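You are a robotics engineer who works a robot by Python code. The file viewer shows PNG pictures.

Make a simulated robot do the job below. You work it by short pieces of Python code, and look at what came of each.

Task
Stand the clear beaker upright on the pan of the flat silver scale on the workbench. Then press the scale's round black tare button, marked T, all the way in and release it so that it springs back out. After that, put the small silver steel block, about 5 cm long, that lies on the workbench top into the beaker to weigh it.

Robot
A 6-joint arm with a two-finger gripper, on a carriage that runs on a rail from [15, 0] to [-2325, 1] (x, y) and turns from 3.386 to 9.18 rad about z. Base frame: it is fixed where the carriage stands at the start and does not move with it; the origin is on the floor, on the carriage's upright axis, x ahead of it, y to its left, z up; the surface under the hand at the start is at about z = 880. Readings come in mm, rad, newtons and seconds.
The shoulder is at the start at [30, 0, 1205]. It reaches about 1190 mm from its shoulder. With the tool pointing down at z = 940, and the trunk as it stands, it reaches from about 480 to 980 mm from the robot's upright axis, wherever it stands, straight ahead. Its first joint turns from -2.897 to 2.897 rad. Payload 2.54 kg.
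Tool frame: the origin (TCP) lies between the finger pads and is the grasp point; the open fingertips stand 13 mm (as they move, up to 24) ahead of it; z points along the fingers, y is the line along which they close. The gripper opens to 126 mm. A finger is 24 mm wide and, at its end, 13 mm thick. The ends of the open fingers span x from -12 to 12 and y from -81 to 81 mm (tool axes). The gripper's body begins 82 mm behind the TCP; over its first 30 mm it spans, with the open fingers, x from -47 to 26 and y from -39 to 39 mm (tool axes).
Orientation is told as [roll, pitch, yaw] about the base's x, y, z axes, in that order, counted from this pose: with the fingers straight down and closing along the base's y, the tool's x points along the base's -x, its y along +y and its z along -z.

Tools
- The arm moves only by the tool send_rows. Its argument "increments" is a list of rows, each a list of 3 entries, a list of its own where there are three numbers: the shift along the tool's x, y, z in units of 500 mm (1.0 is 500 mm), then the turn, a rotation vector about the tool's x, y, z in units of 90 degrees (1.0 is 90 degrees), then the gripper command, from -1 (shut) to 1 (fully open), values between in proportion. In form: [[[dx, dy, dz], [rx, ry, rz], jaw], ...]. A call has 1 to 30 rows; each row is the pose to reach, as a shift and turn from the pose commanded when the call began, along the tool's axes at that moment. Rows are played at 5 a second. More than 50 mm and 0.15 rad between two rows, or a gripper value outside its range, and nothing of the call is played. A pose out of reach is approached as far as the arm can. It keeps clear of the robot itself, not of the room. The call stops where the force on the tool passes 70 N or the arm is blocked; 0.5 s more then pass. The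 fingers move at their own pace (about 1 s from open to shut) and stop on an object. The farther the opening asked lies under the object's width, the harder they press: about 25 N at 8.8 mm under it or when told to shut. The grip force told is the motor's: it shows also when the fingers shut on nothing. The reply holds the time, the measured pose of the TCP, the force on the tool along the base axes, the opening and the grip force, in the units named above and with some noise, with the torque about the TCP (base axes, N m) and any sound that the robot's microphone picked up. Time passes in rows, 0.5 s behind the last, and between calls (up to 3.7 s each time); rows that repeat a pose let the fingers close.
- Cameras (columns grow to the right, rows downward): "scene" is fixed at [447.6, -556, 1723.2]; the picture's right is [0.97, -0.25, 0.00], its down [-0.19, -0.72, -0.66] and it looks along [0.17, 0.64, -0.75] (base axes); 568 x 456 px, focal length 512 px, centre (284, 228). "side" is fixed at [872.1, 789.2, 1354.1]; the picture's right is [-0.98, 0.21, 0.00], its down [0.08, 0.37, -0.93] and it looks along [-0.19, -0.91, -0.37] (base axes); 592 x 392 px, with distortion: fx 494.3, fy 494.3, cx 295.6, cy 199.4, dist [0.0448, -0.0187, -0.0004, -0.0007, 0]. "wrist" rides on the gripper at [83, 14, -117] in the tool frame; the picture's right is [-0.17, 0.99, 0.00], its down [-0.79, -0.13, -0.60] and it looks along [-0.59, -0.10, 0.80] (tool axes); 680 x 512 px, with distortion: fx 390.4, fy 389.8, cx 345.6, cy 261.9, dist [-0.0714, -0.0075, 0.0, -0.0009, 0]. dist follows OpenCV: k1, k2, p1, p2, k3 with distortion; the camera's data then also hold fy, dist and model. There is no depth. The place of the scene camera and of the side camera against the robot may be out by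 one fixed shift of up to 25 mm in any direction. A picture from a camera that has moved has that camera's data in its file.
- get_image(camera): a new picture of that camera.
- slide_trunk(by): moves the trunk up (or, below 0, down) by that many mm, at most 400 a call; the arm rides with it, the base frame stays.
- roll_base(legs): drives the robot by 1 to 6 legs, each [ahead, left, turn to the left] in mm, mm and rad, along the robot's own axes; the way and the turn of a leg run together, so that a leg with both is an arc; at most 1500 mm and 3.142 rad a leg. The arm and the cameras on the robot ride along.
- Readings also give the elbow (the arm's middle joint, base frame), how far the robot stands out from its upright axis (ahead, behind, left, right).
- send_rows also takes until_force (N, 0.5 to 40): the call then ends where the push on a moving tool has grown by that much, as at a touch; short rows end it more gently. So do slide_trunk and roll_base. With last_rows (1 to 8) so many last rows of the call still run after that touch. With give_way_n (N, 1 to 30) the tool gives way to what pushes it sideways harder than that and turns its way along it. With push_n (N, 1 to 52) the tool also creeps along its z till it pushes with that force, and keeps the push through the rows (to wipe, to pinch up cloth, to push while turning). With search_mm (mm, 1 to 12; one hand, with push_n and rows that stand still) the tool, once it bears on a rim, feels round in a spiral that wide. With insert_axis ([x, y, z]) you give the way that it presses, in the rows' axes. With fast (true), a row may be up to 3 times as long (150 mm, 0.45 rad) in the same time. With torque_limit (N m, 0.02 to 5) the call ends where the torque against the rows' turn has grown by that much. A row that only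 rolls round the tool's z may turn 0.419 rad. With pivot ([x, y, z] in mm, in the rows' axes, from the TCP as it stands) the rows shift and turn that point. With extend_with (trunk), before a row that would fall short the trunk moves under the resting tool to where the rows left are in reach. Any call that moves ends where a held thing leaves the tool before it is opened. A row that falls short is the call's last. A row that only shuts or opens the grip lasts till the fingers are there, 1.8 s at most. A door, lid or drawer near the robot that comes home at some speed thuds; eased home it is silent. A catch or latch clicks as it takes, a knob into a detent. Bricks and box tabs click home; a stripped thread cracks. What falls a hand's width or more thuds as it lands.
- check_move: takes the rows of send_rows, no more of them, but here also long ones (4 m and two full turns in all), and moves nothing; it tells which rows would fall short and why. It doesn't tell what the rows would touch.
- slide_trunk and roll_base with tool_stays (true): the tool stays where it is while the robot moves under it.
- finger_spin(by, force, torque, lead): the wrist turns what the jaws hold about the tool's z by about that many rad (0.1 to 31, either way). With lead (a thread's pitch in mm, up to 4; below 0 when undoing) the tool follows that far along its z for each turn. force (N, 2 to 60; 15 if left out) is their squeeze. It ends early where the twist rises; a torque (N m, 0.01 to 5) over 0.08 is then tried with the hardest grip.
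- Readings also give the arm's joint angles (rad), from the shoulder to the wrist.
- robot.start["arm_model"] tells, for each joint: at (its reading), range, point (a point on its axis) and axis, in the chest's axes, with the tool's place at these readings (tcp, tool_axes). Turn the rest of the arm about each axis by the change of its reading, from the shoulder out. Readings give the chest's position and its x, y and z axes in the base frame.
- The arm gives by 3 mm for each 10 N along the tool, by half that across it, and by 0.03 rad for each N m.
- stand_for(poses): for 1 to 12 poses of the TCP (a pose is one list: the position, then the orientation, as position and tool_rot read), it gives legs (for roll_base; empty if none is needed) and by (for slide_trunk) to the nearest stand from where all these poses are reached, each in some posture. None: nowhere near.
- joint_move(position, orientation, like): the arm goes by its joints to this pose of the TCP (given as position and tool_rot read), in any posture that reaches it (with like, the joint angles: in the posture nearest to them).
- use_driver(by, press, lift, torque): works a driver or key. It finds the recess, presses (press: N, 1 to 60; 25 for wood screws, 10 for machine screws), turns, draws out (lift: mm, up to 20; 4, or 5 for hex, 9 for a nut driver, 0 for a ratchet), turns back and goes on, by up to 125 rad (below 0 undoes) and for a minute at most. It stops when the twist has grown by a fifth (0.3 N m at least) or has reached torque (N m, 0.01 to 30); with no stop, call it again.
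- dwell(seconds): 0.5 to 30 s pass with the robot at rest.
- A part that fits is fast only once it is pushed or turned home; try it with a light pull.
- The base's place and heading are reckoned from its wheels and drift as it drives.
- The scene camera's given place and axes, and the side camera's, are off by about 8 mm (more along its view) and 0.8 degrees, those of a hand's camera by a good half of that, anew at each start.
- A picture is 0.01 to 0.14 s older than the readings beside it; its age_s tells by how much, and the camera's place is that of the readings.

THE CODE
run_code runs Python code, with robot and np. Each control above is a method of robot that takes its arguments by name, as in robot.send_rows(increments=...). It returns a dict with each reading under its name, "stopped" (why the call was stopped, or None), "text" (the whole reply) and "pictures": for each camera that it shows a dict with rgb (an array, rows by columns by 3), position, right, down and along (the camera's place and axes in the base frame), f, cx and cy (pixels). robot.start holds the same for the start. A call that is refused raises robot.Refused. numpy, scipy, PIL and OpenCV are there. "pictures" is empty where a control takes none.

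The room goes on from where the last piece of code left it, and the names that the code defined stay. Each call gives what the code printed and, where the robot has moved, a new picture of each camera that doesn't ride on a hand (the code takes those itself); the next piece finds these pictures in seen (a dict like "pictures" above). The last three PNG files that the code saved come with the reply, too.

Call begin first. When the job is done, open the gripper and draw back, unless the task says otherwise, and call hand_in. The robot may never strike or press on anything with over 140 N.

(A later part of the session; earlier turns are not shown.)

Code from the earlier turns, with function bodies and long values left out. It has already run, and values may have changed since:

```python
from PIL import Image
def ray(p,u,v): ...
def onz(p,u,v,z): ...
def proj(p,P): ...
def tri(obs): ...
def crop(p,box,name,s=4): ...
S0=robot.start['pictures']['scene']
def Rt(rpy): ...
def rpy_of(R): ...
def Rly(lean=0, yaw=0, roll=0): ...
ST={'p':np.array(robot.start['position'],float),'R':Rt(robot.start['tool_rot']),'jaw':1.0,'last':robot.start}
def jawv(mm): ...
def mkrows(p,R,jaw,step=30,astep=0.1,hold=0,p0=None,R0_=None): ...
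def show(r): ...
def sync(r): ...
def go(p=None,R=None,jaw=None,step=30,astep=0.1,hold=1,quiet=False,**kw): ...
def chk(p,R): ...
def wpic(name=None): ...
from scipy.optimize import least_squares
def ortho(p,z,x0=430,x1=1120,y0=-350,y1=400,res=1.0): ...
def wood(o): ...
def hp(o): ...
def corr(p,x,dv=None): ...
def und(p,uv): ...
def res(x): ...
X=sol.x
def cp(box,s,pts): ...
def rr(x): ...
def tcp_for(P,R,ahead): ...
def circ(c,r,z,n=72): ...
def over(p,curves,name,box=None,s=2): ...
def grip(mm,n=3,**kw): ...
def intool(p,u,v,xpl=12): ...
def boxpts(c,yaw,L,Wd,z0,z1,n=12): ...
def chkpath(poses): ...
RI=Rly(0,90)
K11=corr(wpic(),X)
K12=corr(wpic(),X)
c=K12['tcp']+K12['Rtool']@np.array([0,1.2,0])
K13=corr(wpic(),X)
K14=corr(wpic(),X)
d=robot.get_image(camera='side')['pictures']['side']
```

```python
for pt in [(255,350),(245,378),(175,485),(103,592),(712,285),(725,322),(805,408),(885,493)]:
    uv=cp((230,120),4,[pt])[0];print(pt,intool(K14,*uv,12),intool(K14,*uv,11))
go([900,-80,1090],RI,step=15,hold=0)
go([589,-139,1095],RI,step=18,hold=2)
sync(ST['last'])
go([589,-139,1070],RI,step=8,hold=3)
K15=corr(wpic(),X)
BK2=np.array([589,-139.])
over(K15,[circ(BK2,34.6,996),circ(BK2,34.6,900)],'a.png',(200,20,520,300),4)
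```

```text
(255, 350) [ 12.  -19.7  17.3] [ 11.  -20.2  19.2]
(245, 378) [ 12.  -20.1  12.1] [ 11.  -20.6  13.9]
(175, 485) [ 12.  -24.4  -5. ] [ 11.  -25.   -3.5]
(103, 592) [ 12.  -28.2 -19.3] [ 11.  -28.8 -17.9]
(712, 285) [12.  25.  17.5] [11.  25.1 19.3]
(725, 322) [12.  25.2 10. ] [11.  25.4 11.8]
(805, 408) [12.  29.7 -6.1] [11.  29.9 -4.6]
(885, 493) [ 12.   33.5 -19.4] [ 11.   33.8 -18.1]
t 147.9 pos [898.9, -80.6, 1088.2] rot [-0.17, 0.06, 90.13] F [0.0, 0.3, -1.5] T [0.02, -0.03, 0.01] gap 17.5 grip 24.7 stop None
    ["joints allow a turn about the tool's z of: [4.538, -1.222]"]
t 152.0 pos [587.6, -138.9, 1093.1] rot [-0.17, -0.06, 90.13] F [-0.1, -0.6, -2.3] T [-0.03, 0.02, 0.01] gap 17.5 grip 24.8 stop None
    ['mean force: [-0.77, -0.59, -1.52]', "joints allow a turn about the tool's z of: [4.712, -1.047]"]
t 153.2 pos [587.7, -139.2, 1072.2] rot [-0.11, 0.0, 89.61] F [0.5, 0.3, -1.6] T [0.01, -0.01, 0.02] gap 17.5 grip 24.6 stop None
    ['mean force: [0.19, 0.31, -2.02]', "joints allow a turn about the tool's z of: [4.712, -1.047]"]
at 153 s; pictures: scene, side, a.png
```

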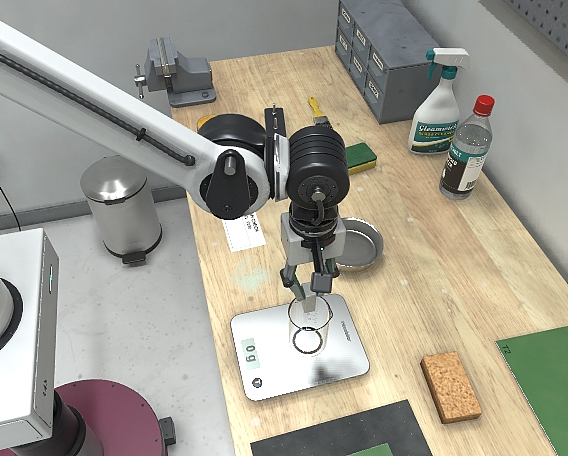

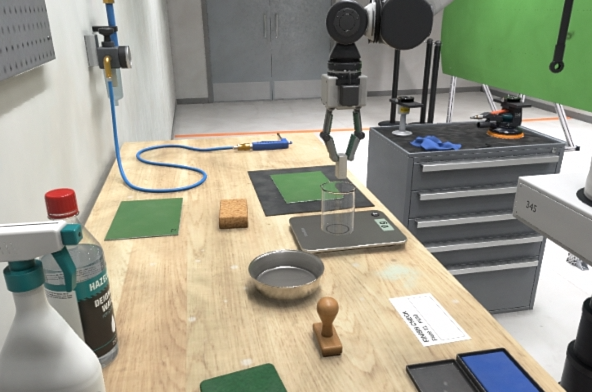

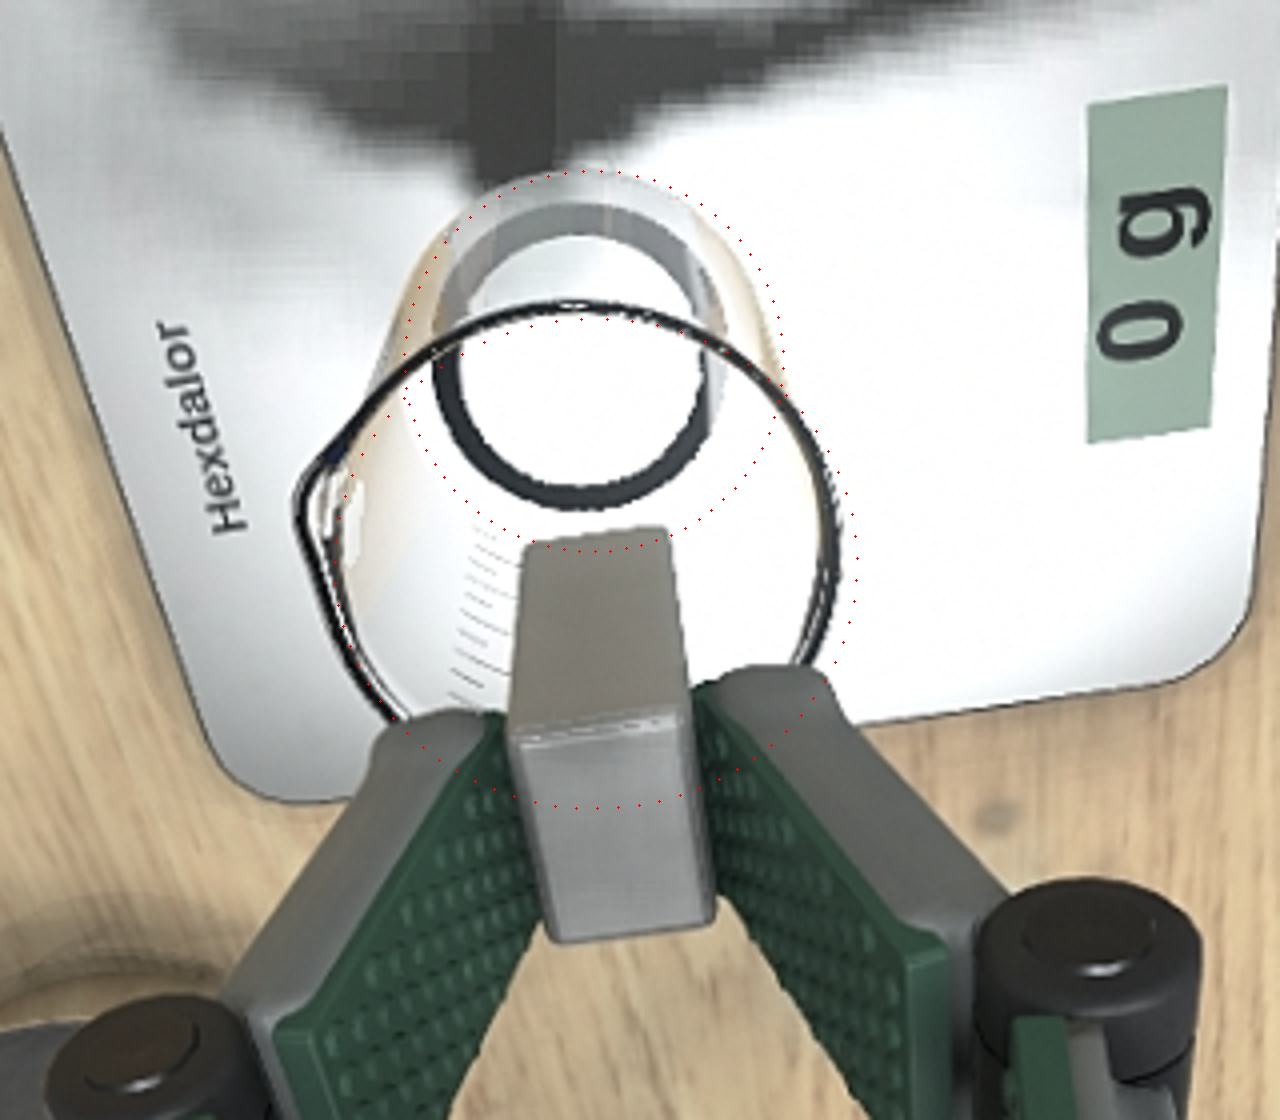

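```python
pts=cp((200,20),4,[(575,305),(700,332),(780,392),(828,520),(828,600),(805,660),(430,355),(490,320),(640,313),(395,715),(360,665)])
def fitrim(p,pts,z=None,r=None):
    def f(x):
        zz=z if z is not None else x[2]; rr_=r if r is not None else x[2]
        return [np.hypot(*(onz(p,*uv,zz)[:2]-x[:2]))-rr_ for uv in pts]
    s=least_squares(f,[589,-139,34 if r is None else 995]);return s.x,np.round(s.fun,1)
print(fitrim(K15,pts,z=995));print(fitrim(K15,pts,z=997))
print('ring',onz(K15,*cp((200,20),4,[(580,355)])[0],900))
print('block centre in tool',intool(K15,*cp((200,20),4,[(598,727)])[0],12.5),intool(K15,*cp((200,20),4,[(596,536)])[0],12.5))
go([590,-140.5,1020],RI,step=6,hold=3,until_force=2.5)
K16=corr(wpic(),X)
over(K16,[circ([591,-140.5],34.6,995)],'a.png',(180,40,620,380),3)
```

```text
(array([ 590.8, -141.5,   33.7]), array([ 0.1,  0.3,  0.5, -0.6, -0. ,  0.1, -0.4,  0.1, -0. ,  0.4, -0.2]))
(array([ 590.6, -142.3,   33.4]), array([ 0.1,  0.3,  0.5, -0.6, -0. ,  0.1, -0.4,  0.1, -0. ,  0.4, -0.2]))
ring [ 590.9 -142.6  900. ]
block centre in tool [12.5  0.7 13.7] [12.5  0.8 61.6]
t 155.9 pos [588.2, -140.0, 1022.3] rot [0.0, 0.0, 89.61] F [-0.8, -0.4, -2.0] T [0.01, -0.01, -0.04] gap 17.5 grip 24.5 stop None
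    ['mean force: [0.15, -0.05, -2.05]', "joints allow a turn about the tool's z of: [4.712, -1.047]"]
at 156 s; pictures: scene, side, a.png
```

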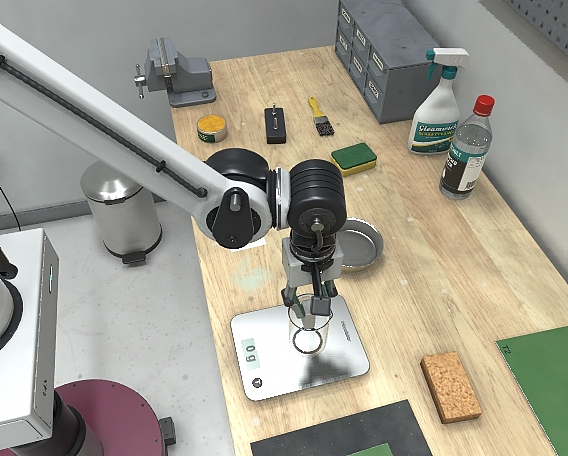

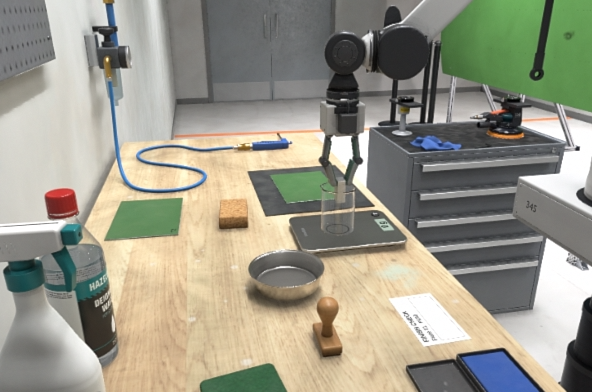

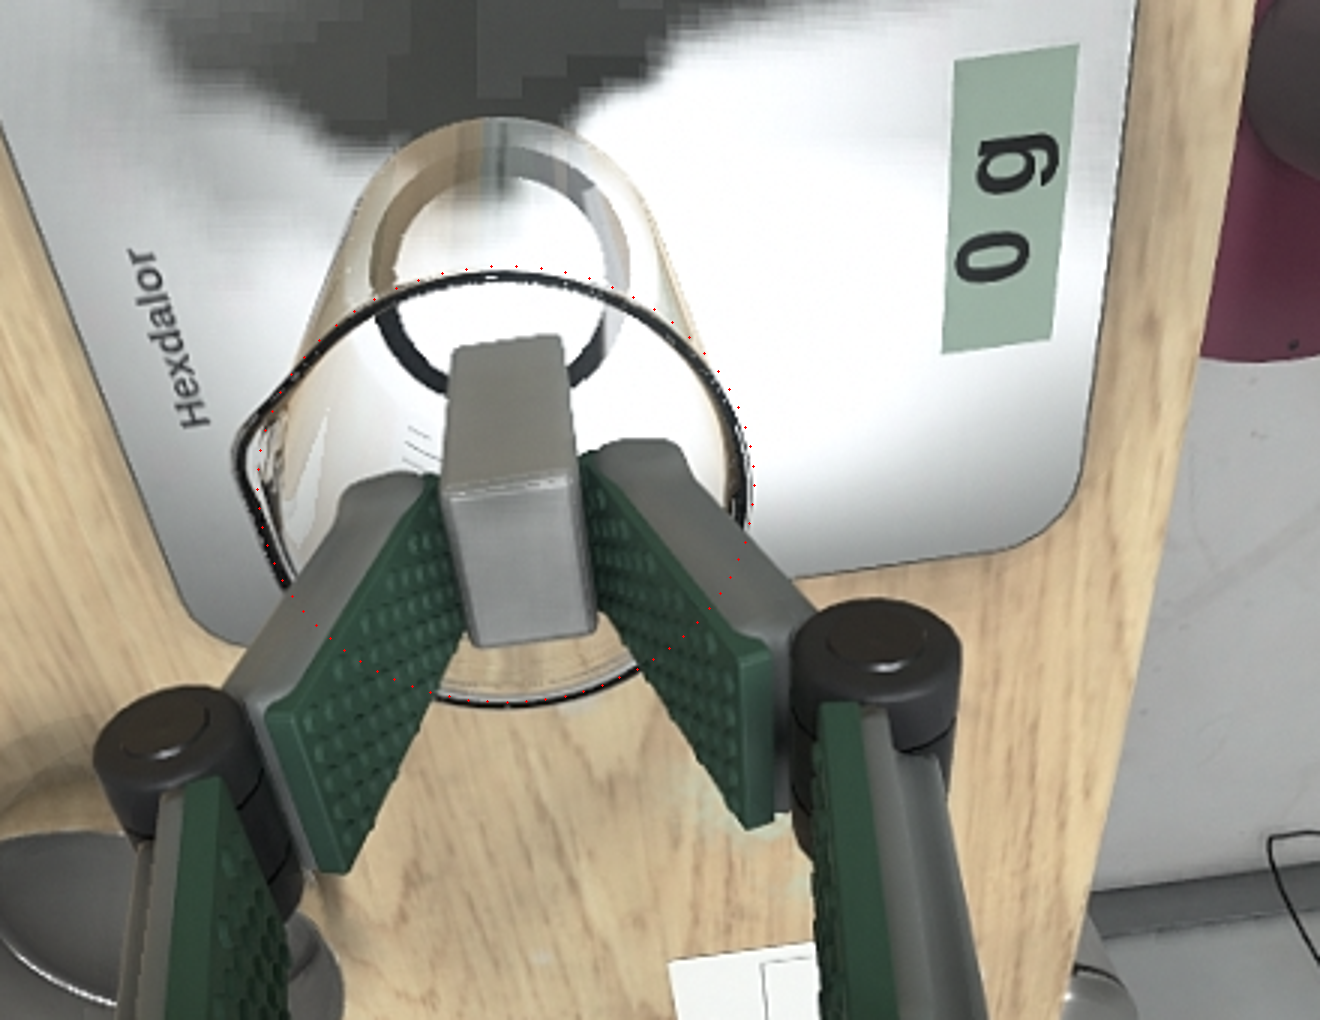

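```python
sync(ST['last'])
go([592.7,-139.7,1020],RI,step=3,hold=2)
go([592.7,-139.7,1002],RI,step=2,hold=3,until_force=2.5)
K17=corr(wpic(),X)
over(K17,[circ([592,-139.5],34.6,995)],'a.png',(180,40,620,380),3)
d=robot.get_image(camera='side')['pictures']['side'];crop(d,(295,135,405,250),'b.png',9)
```

```text
t 156.8 pos [593.5, -139.6, 1018.5] rot [-0.06, 0.06, 90.13] F [-0.3, -0.5, -1.7] T [0.03, 0.01, 0.01] gap 17.5 grip 24.8 stop None
    ['mean force: [0.32, 0.33, -1.63]', "joints allow a turn about the tool's z of: [4.712, -1.047]"]
t 159.4 pos [594.6, -140.0, 1000.6] rot [-0.06, 0.06, 90.13] F [0.0, 0.0, -1.7] T [0.03, -0.01, 0.03] gap 17.5 grip 25.1 stop None
    ['mean force: [-0.14, 0.11, -1.77]', "joints allow a turn about the tool's z of: [4.712, -1.047]"]
at 159 s; pictures: scene, side, a.png, b.png
```

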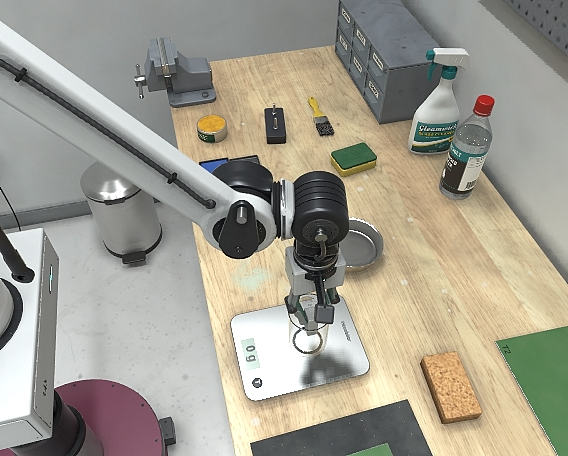

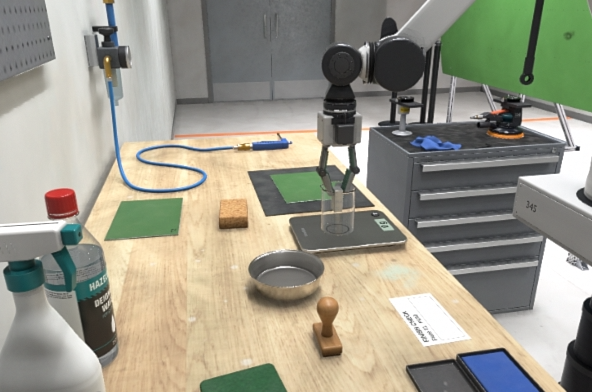

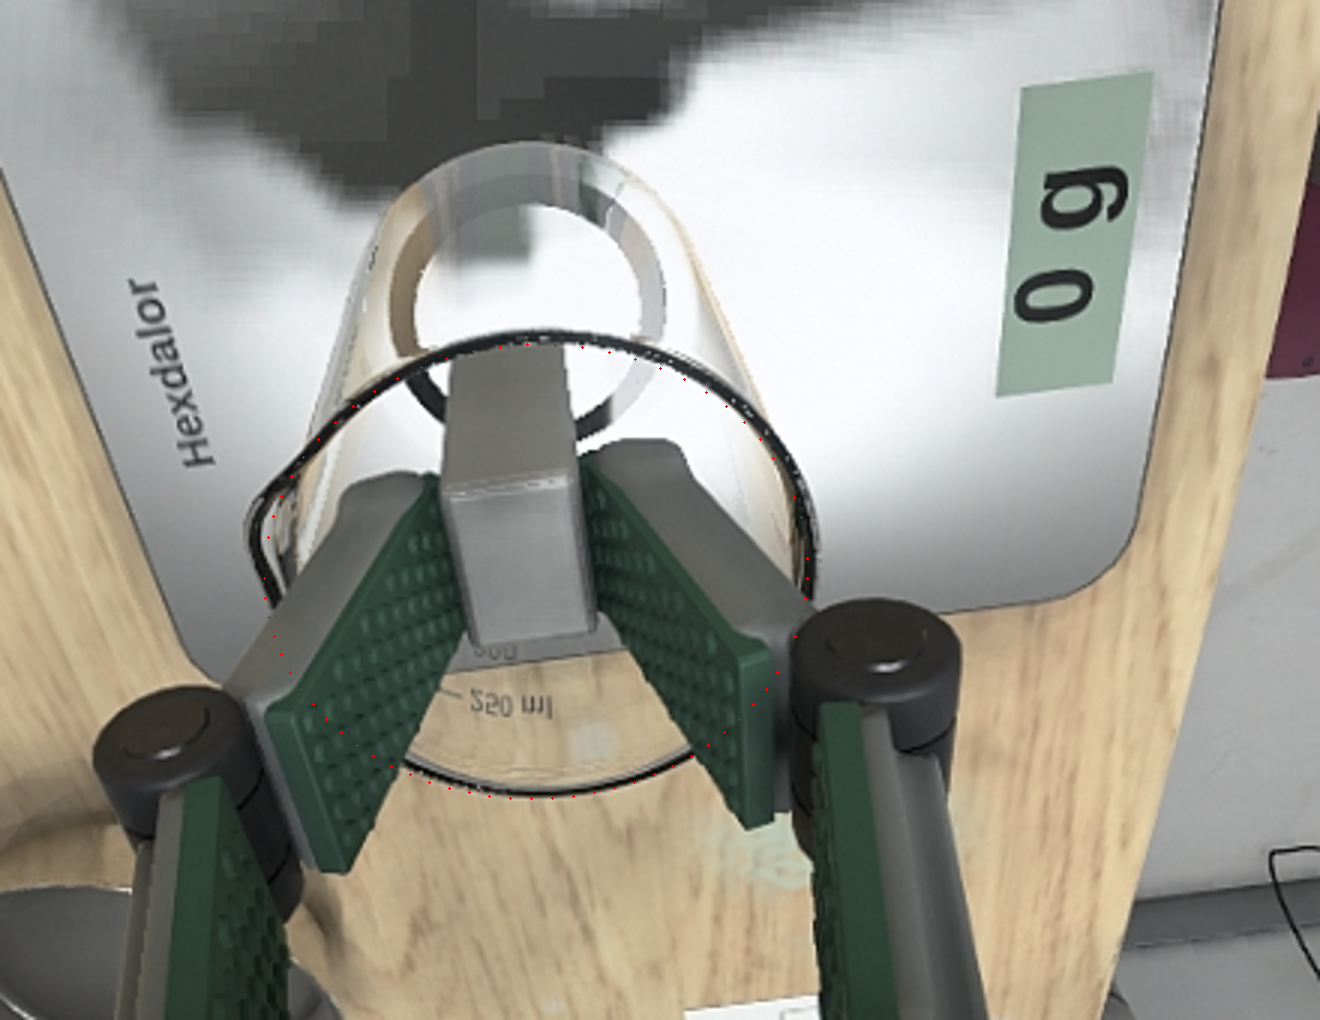

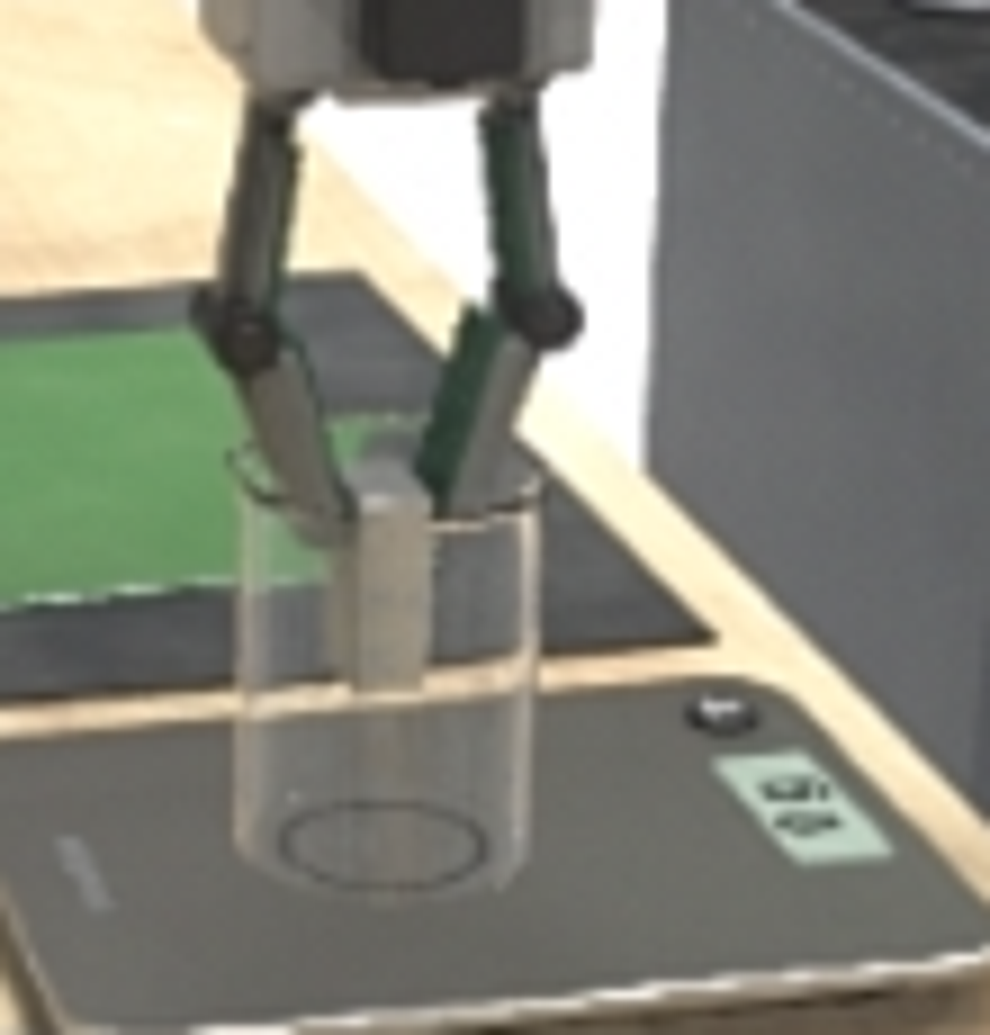

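```python
go(ST['p']+[-2.0,-0.3,-8],RI,step=1,hold=3,until_force=2.0)
K18=corr(wpic(),X)
over(K18,[circ([591,-140.5],34.6,995)],'a.png',(180,40,620,380),3)
d=robot.get_image(camera='side')['pictures']['side'];crop(d,(295,135,405,250),'b.png',9)
```

```text
t 162.0 pos [593.6, -141.0, 992.4] rot [-0.06, 0.06, 90.13] F [0.2, -0.1, -1.1] T [-0.02, 0.02, -0.01] gap 17.5 grip 24.8 stop None
    ['mean force: [0.13, 0.33, -2.16]', "joints allow a turn about the tool's z of: [4.712, -1.047]"]
at 162 s; pictures: scene, side, a.png, b.png
```

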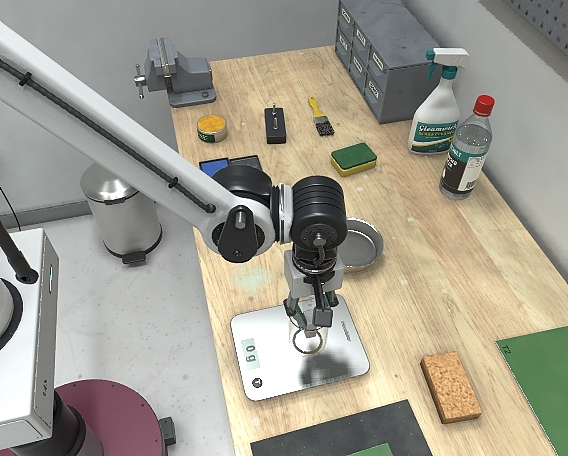

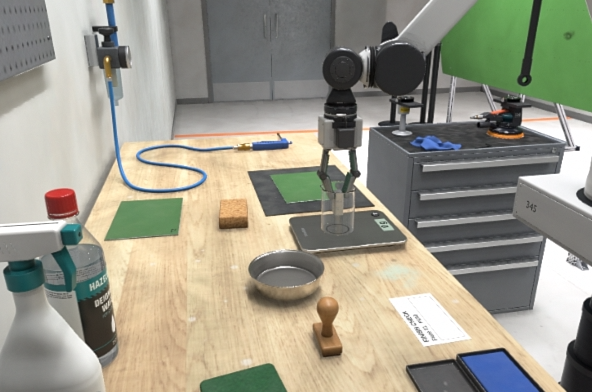

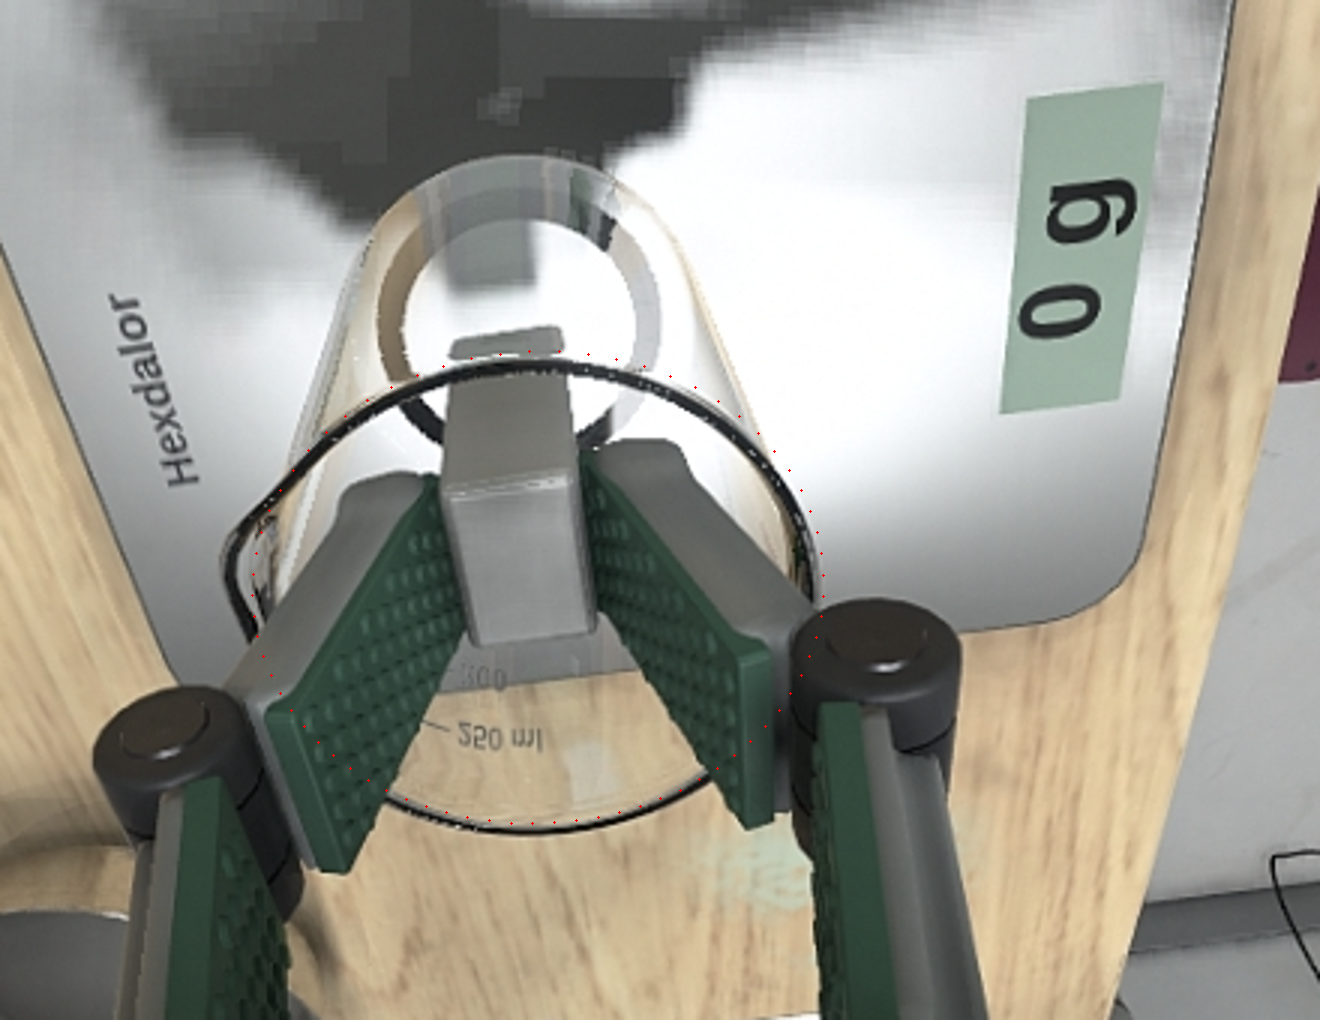

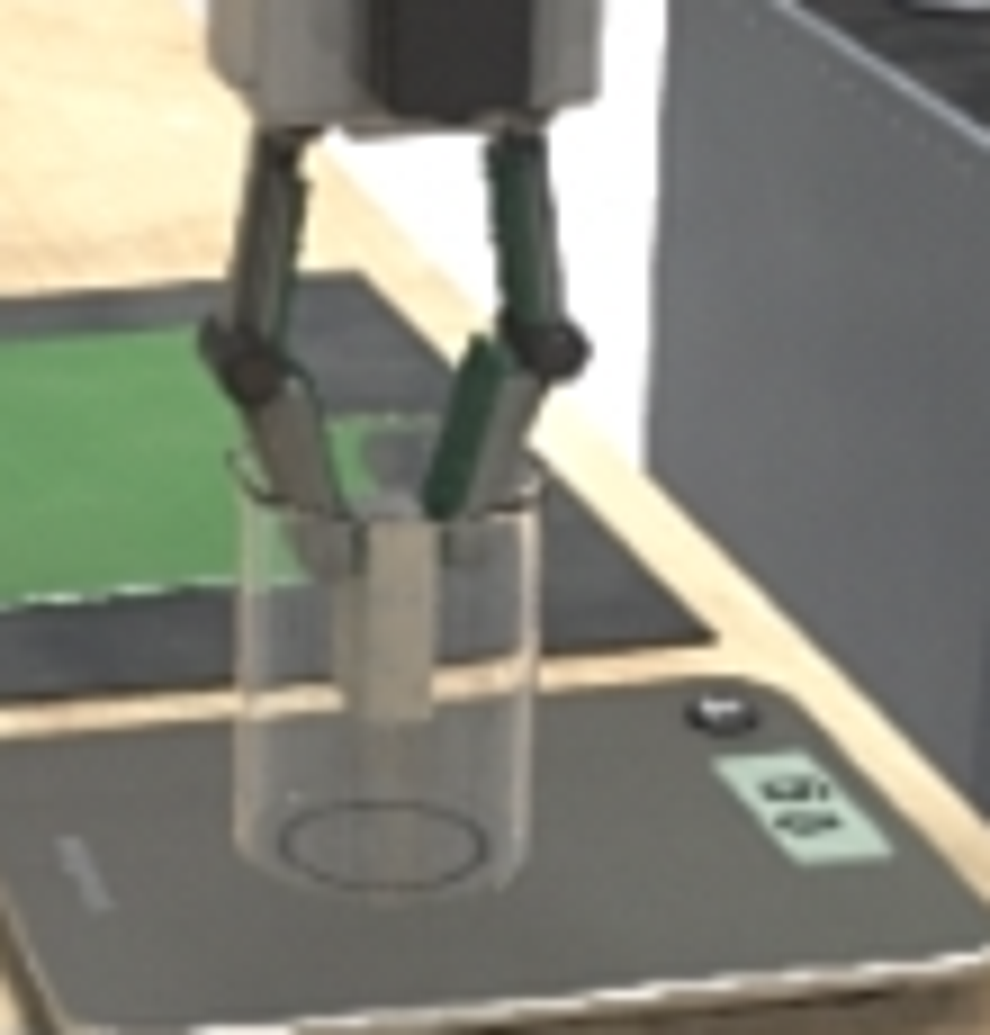

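```python
go(ST['p']+[0,0.6,-4],RI,step=0.7,hold=4,until_force=1.8)
K19=corr(wpic(),X)
crop(K19,(180,40,620,380),'a.png',3)
d=robot.get_image(camera='side')['pictures']['side'];crop(d,(295,135,405,250),'b.png',9)
```

```text
t 164.2 pos [592.1, -140.0, 989.3] rot [-0.06, 0.06, 90.13] F [-0.1, 0.0, -0.9] T [-0.03, -0.01, -0.01] gap 17.5 grip 24.6 stop None
    ['mean force: [0.44, -0.18, -0.2]', "joints allow a turn about the tool's z of: [4.712, -1.047]"]
at 164 s; pictures: scene, side, a.png, b.png
```

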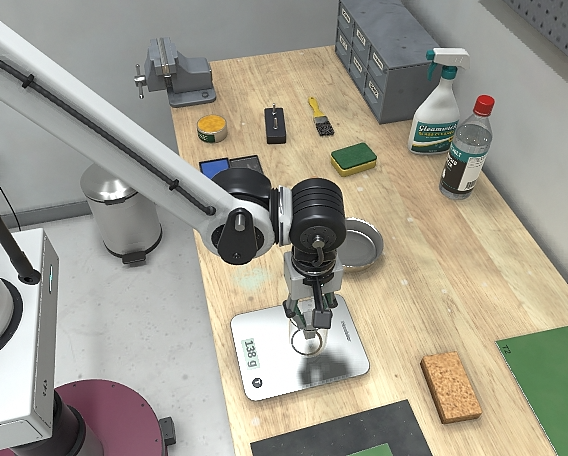

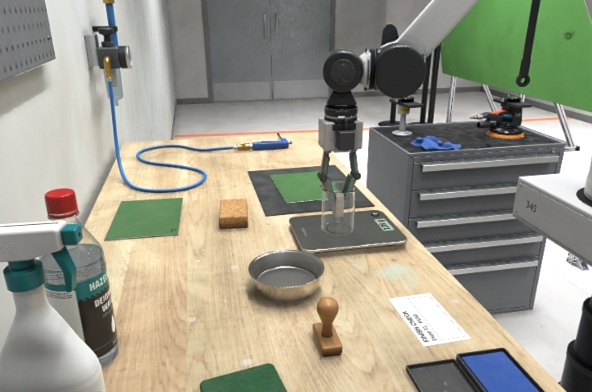

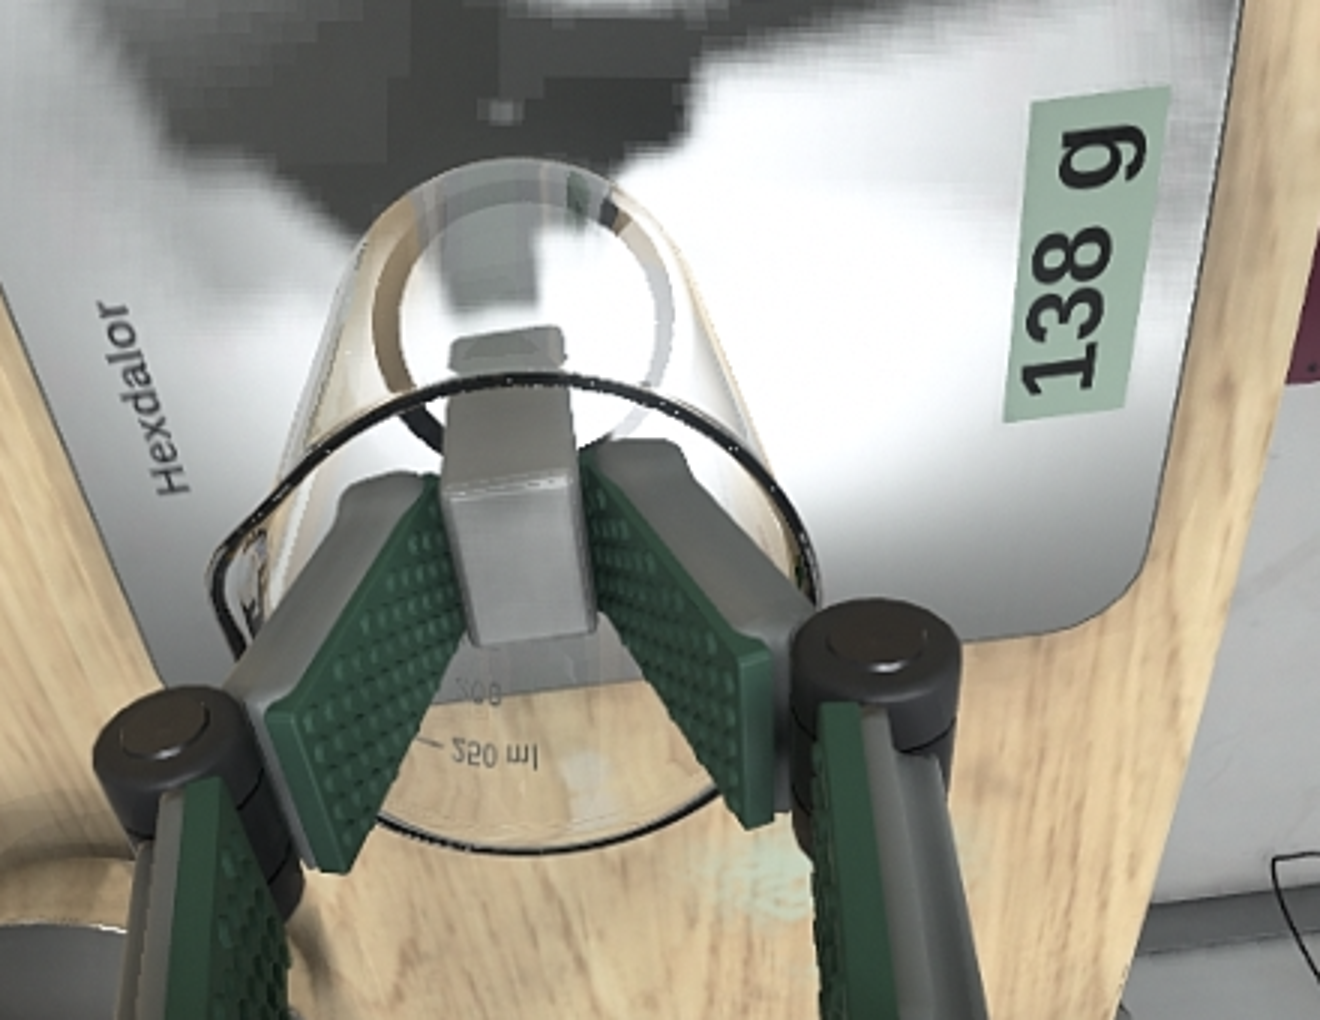

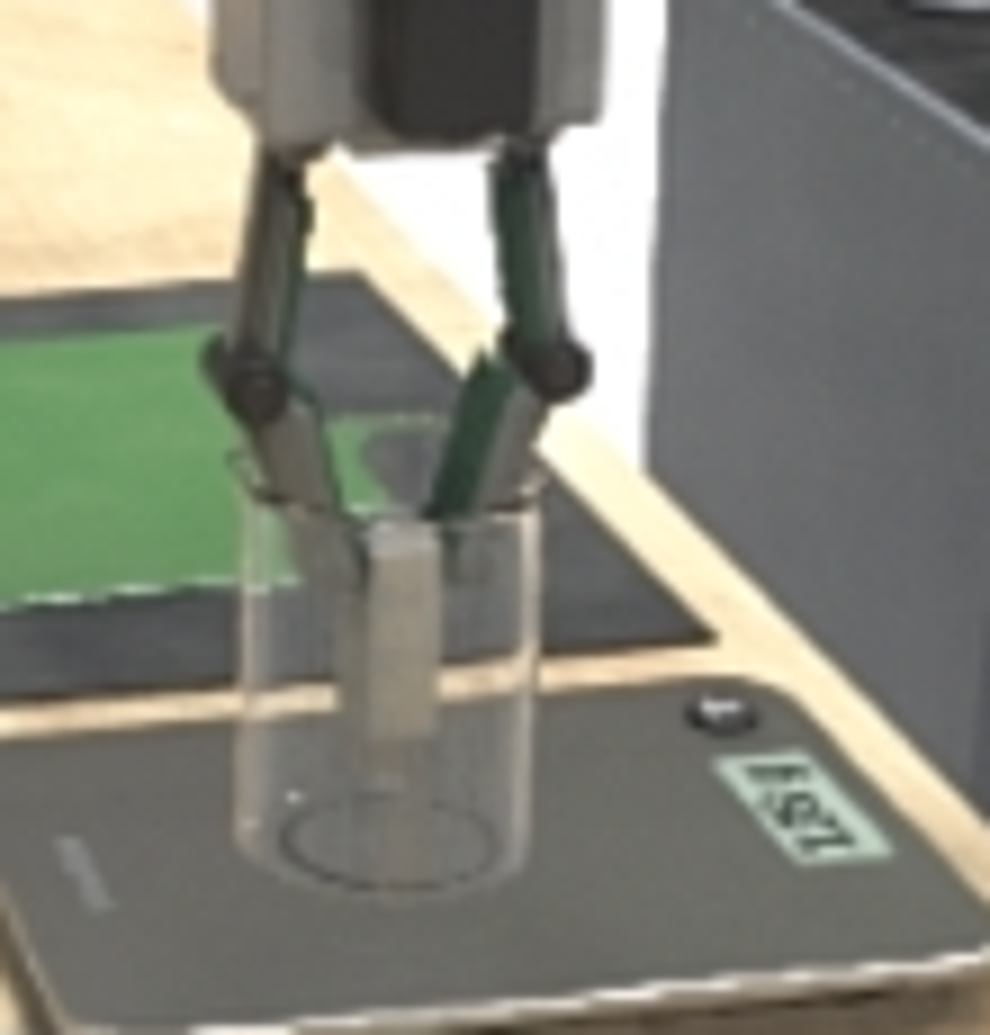

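```python
go(ST['p']+[0.8,0,4.2],RI,step=1.5,hold=5)
K20=corr(wpic(),X)
crop(K20,(180,40,620,380),'a.png',3)
```

```text
t 165.9 pos [593.4, -140.9, 994.6] rot [-0.17, 0.06, 90.13] F [-0.1, -0.6, -1.4] T [0.04, 0.0, 0.01] gap 17.5 grip 24.4 stop None
    ['mean force: [0.09, -0.04, -1.61]', "joints allow a turn about the tool's z of: [4.712, -1.047]"]
at 166 s; pictures: scene, side, a.png
```

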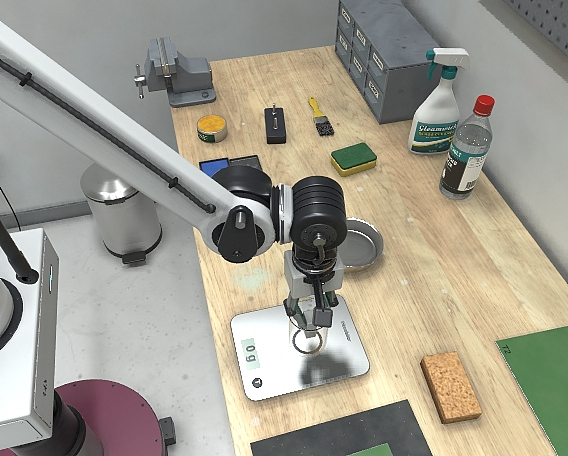

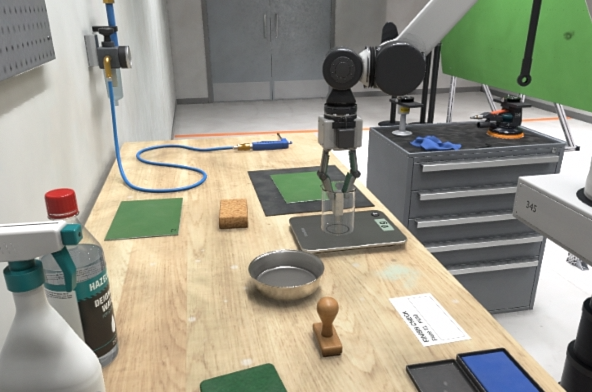

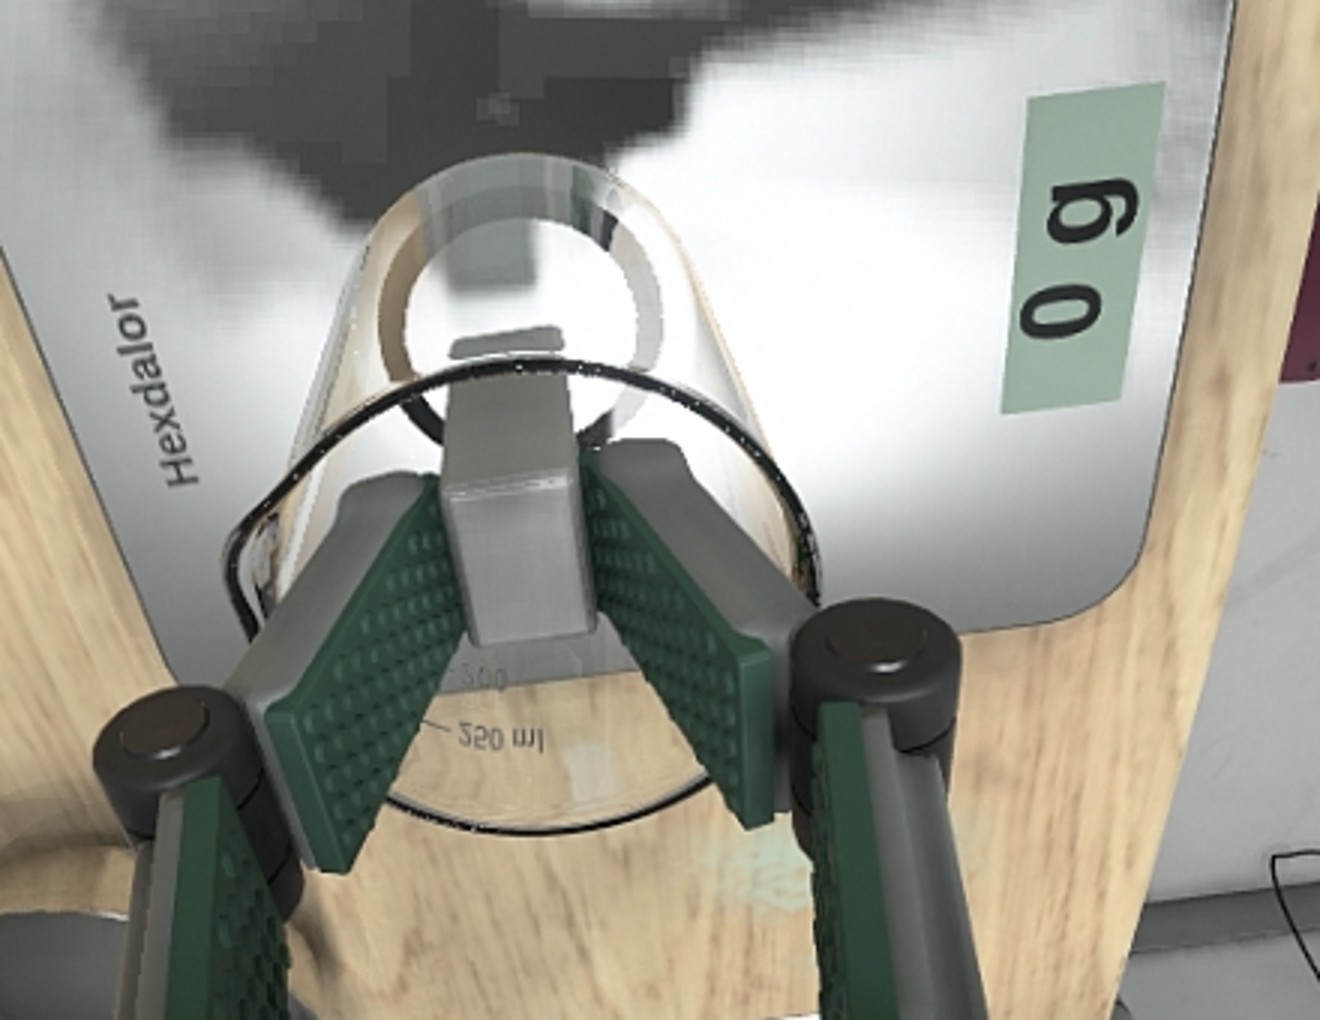

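```python
grip(15.3,n=3)
grip(18.8,n=6)
show(robot.dwell(seconds=2))
K21=corr(wpic(),X)
crop(K21,(180,40,620,380),'a.png',3)
d=robot.get_image(camera='side')['pictures']['side'];crop(d,(295,135,405,250),'b.png',9)
```

```text
t 166.7 pos [593.5, -140.9, 995.1] rot [-0.06, 0.06, 90.13] F [0.9, -0.2, -2.6] T [-0.01, -0.02, 0.01] gap 17.5 grip 10.4 stop None
    ['mean force: [0.09, -0.05, -1.62]', "joints allow a turn about the tool's z of: [4.712, -1.047]"]
t 168.1 pos [593.5, -140.9, 995.0] rot [-0.06, 0.06, 90.13] F [-0.3, -1.0, -0.2] T [-0.02, -0.03, -0.01] gap 17.1 grip 0.0 stop None
    ['mean force: [-0.01, 0.11, -0.26]', "joints allow a turn about the tool's z of: [4.712, -1.047]"]
t 170.1 pos [593.5, -140.9, 995.1] rot [-0.06, 0.06, 90.13] F [0.5, 0.8, 0.1] T [0.02, 0.0, -0.04] gap 17.1 grip 0.0 stop None
    ['mean force: [-0.21, -0.02, 0.18]']
at 170 s; pictures: scene, side, a.png, b.png
```

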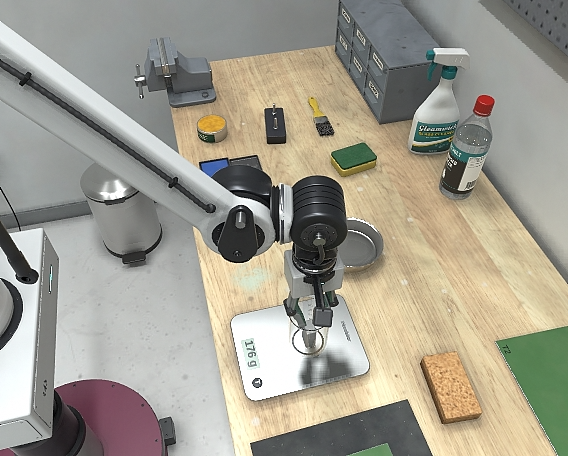

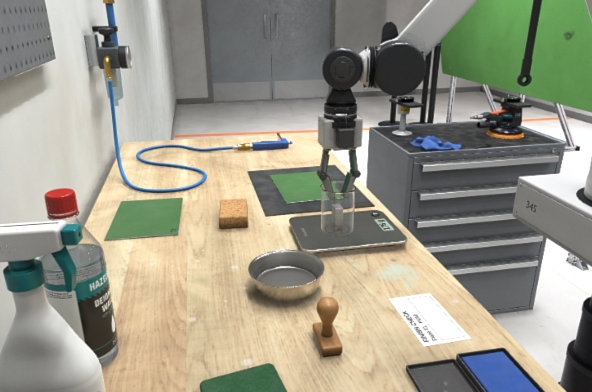

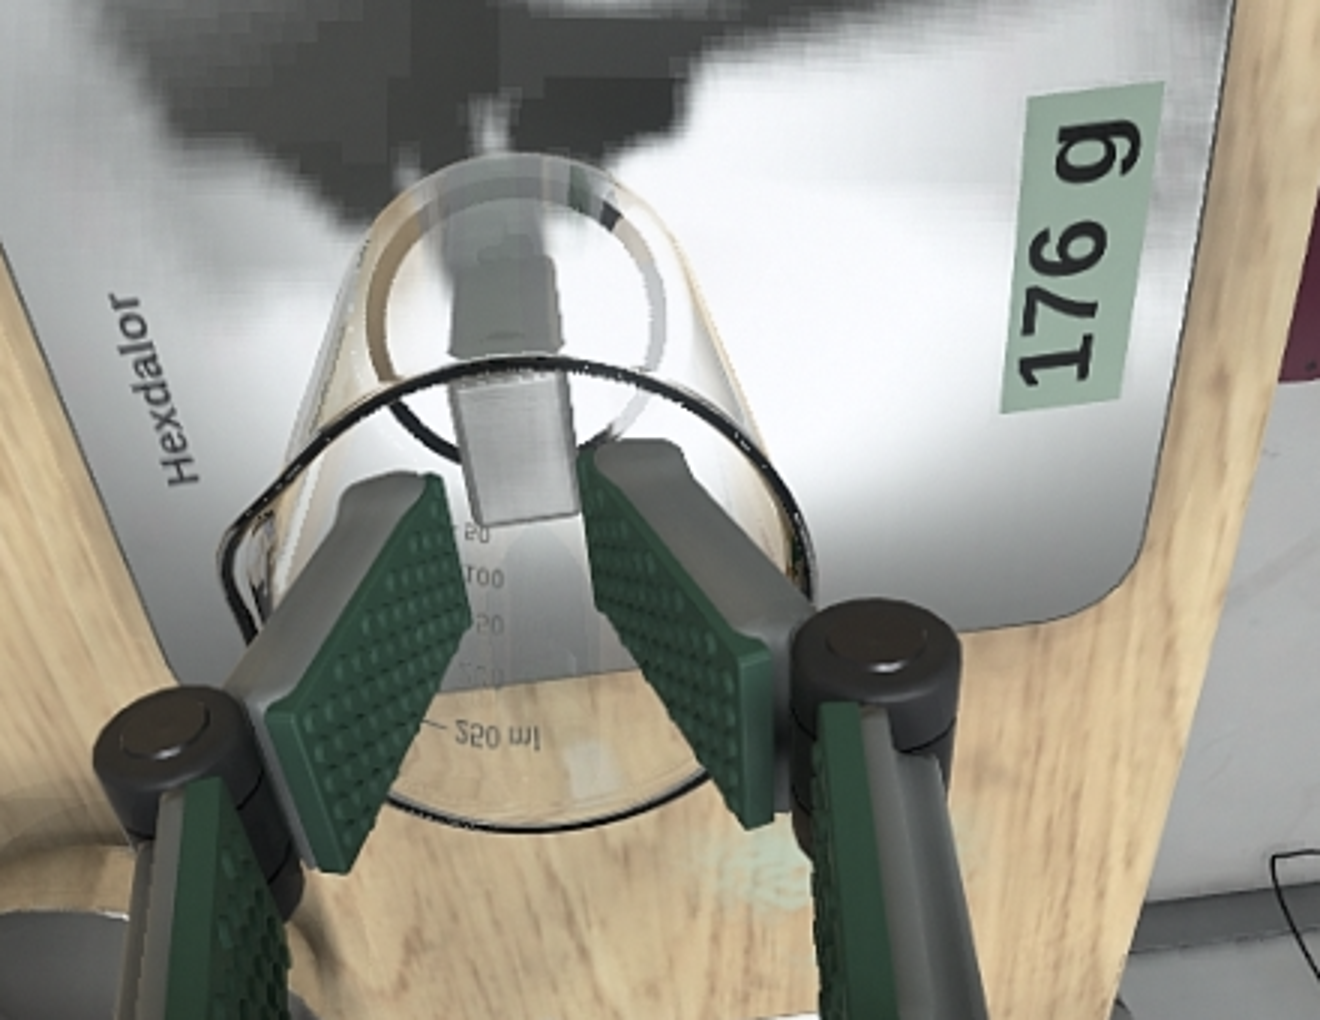

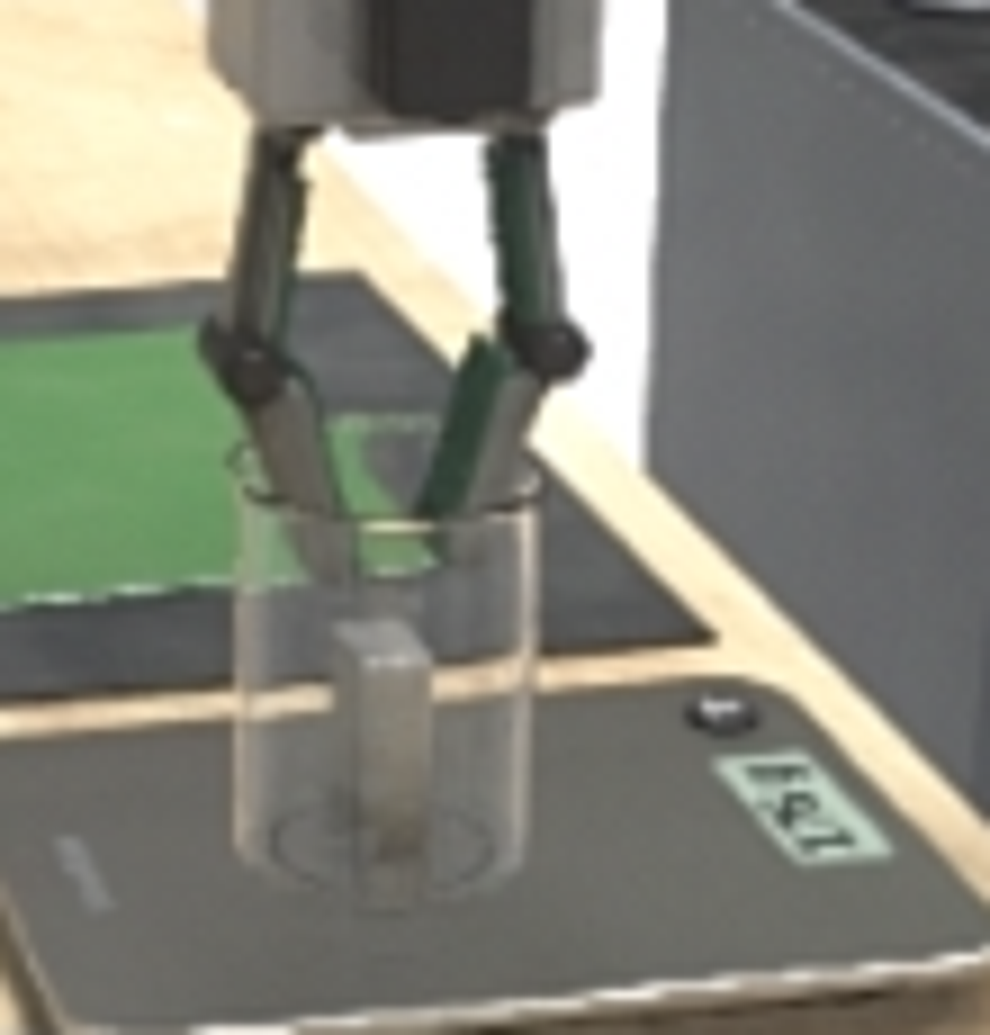

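```python
go(ST['p']+[0,0,15],RI,step=3,hold=0)
go(ST['p']+[0,0,90],RI,step=12,hold=0)
go([560,-60,1170],Rly(0,40),jaw=1.0,step=20,hold=0)
go([533.6,58.9,1200],Rly(0,0),step=20,hold=2)
show(robot.dwell(seconds=3))
F=wpic('a.png')
s=robot.get_image(camera='scene')['pictures']['scene'];crop(s,(220,270,390,410),'b.png',6)
Image.fromarray(np.hstack([S0['rgb'],s['rgb']])).save('c.png')
```

```text
t 171.5 pos [592.5, -139.2, 1008.5] rot [-0.06, 0.06, 90.13] F [-0.3, -0.7, -0.1] T [0.0, -0.03, -0.02] gap 17.1 grip 0.1 stop None
    ["joints allow a turn about the tool's z of: [4.712, -1.047]"]
t 173.8 pos [593.5, -138.0, 1097.2] rot [-0.06, 0.06, 90.13] F [0.2, -0.3, -0.2] T [0.01, -0.01, 0.0] gap 17.1 grip 0.0 stop None
    ["joints allow a turn about the tool's z of: [4.712, -1.047]"]
t 176.1 pos [562.7, -61.5, 1169.1] rot [0.06, -0.06, 40.11] F [0.3, 0.8, 0.3] T [-0.05, -0.02, -0.01] gap 124.8 grip 0.0 stop None
    ["joints allow a turn about the tool's z of: [3.665, -2.094]"]
t 178.4 pos [539.0, 55.3, 1197.0] rot [-0.06, 0.17, 0.17] F [0.2, 0.9, 0.5] T [-0.02, -0.01, 0.01] gap 124.8 grip 0.0 stop None
    ['mean force: [-0.02, 0.29, 0.33]', "joints allow a turn about the tool's z of: [2.793, -2.967]"]
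t 181.4 pos [539.1, 55.3, 1197.1] rot [-0.06, 0.17, 0.17] F [0.1, 0.5, -0.3] T [-0.02, -0.03, -0.05] gap 124.8 grip 0.1 stop None
    ['mean force: [0.11, 0.2, -0.03]']
at 181 s; pictures: scene, side, a.png, b.png, c.png
```

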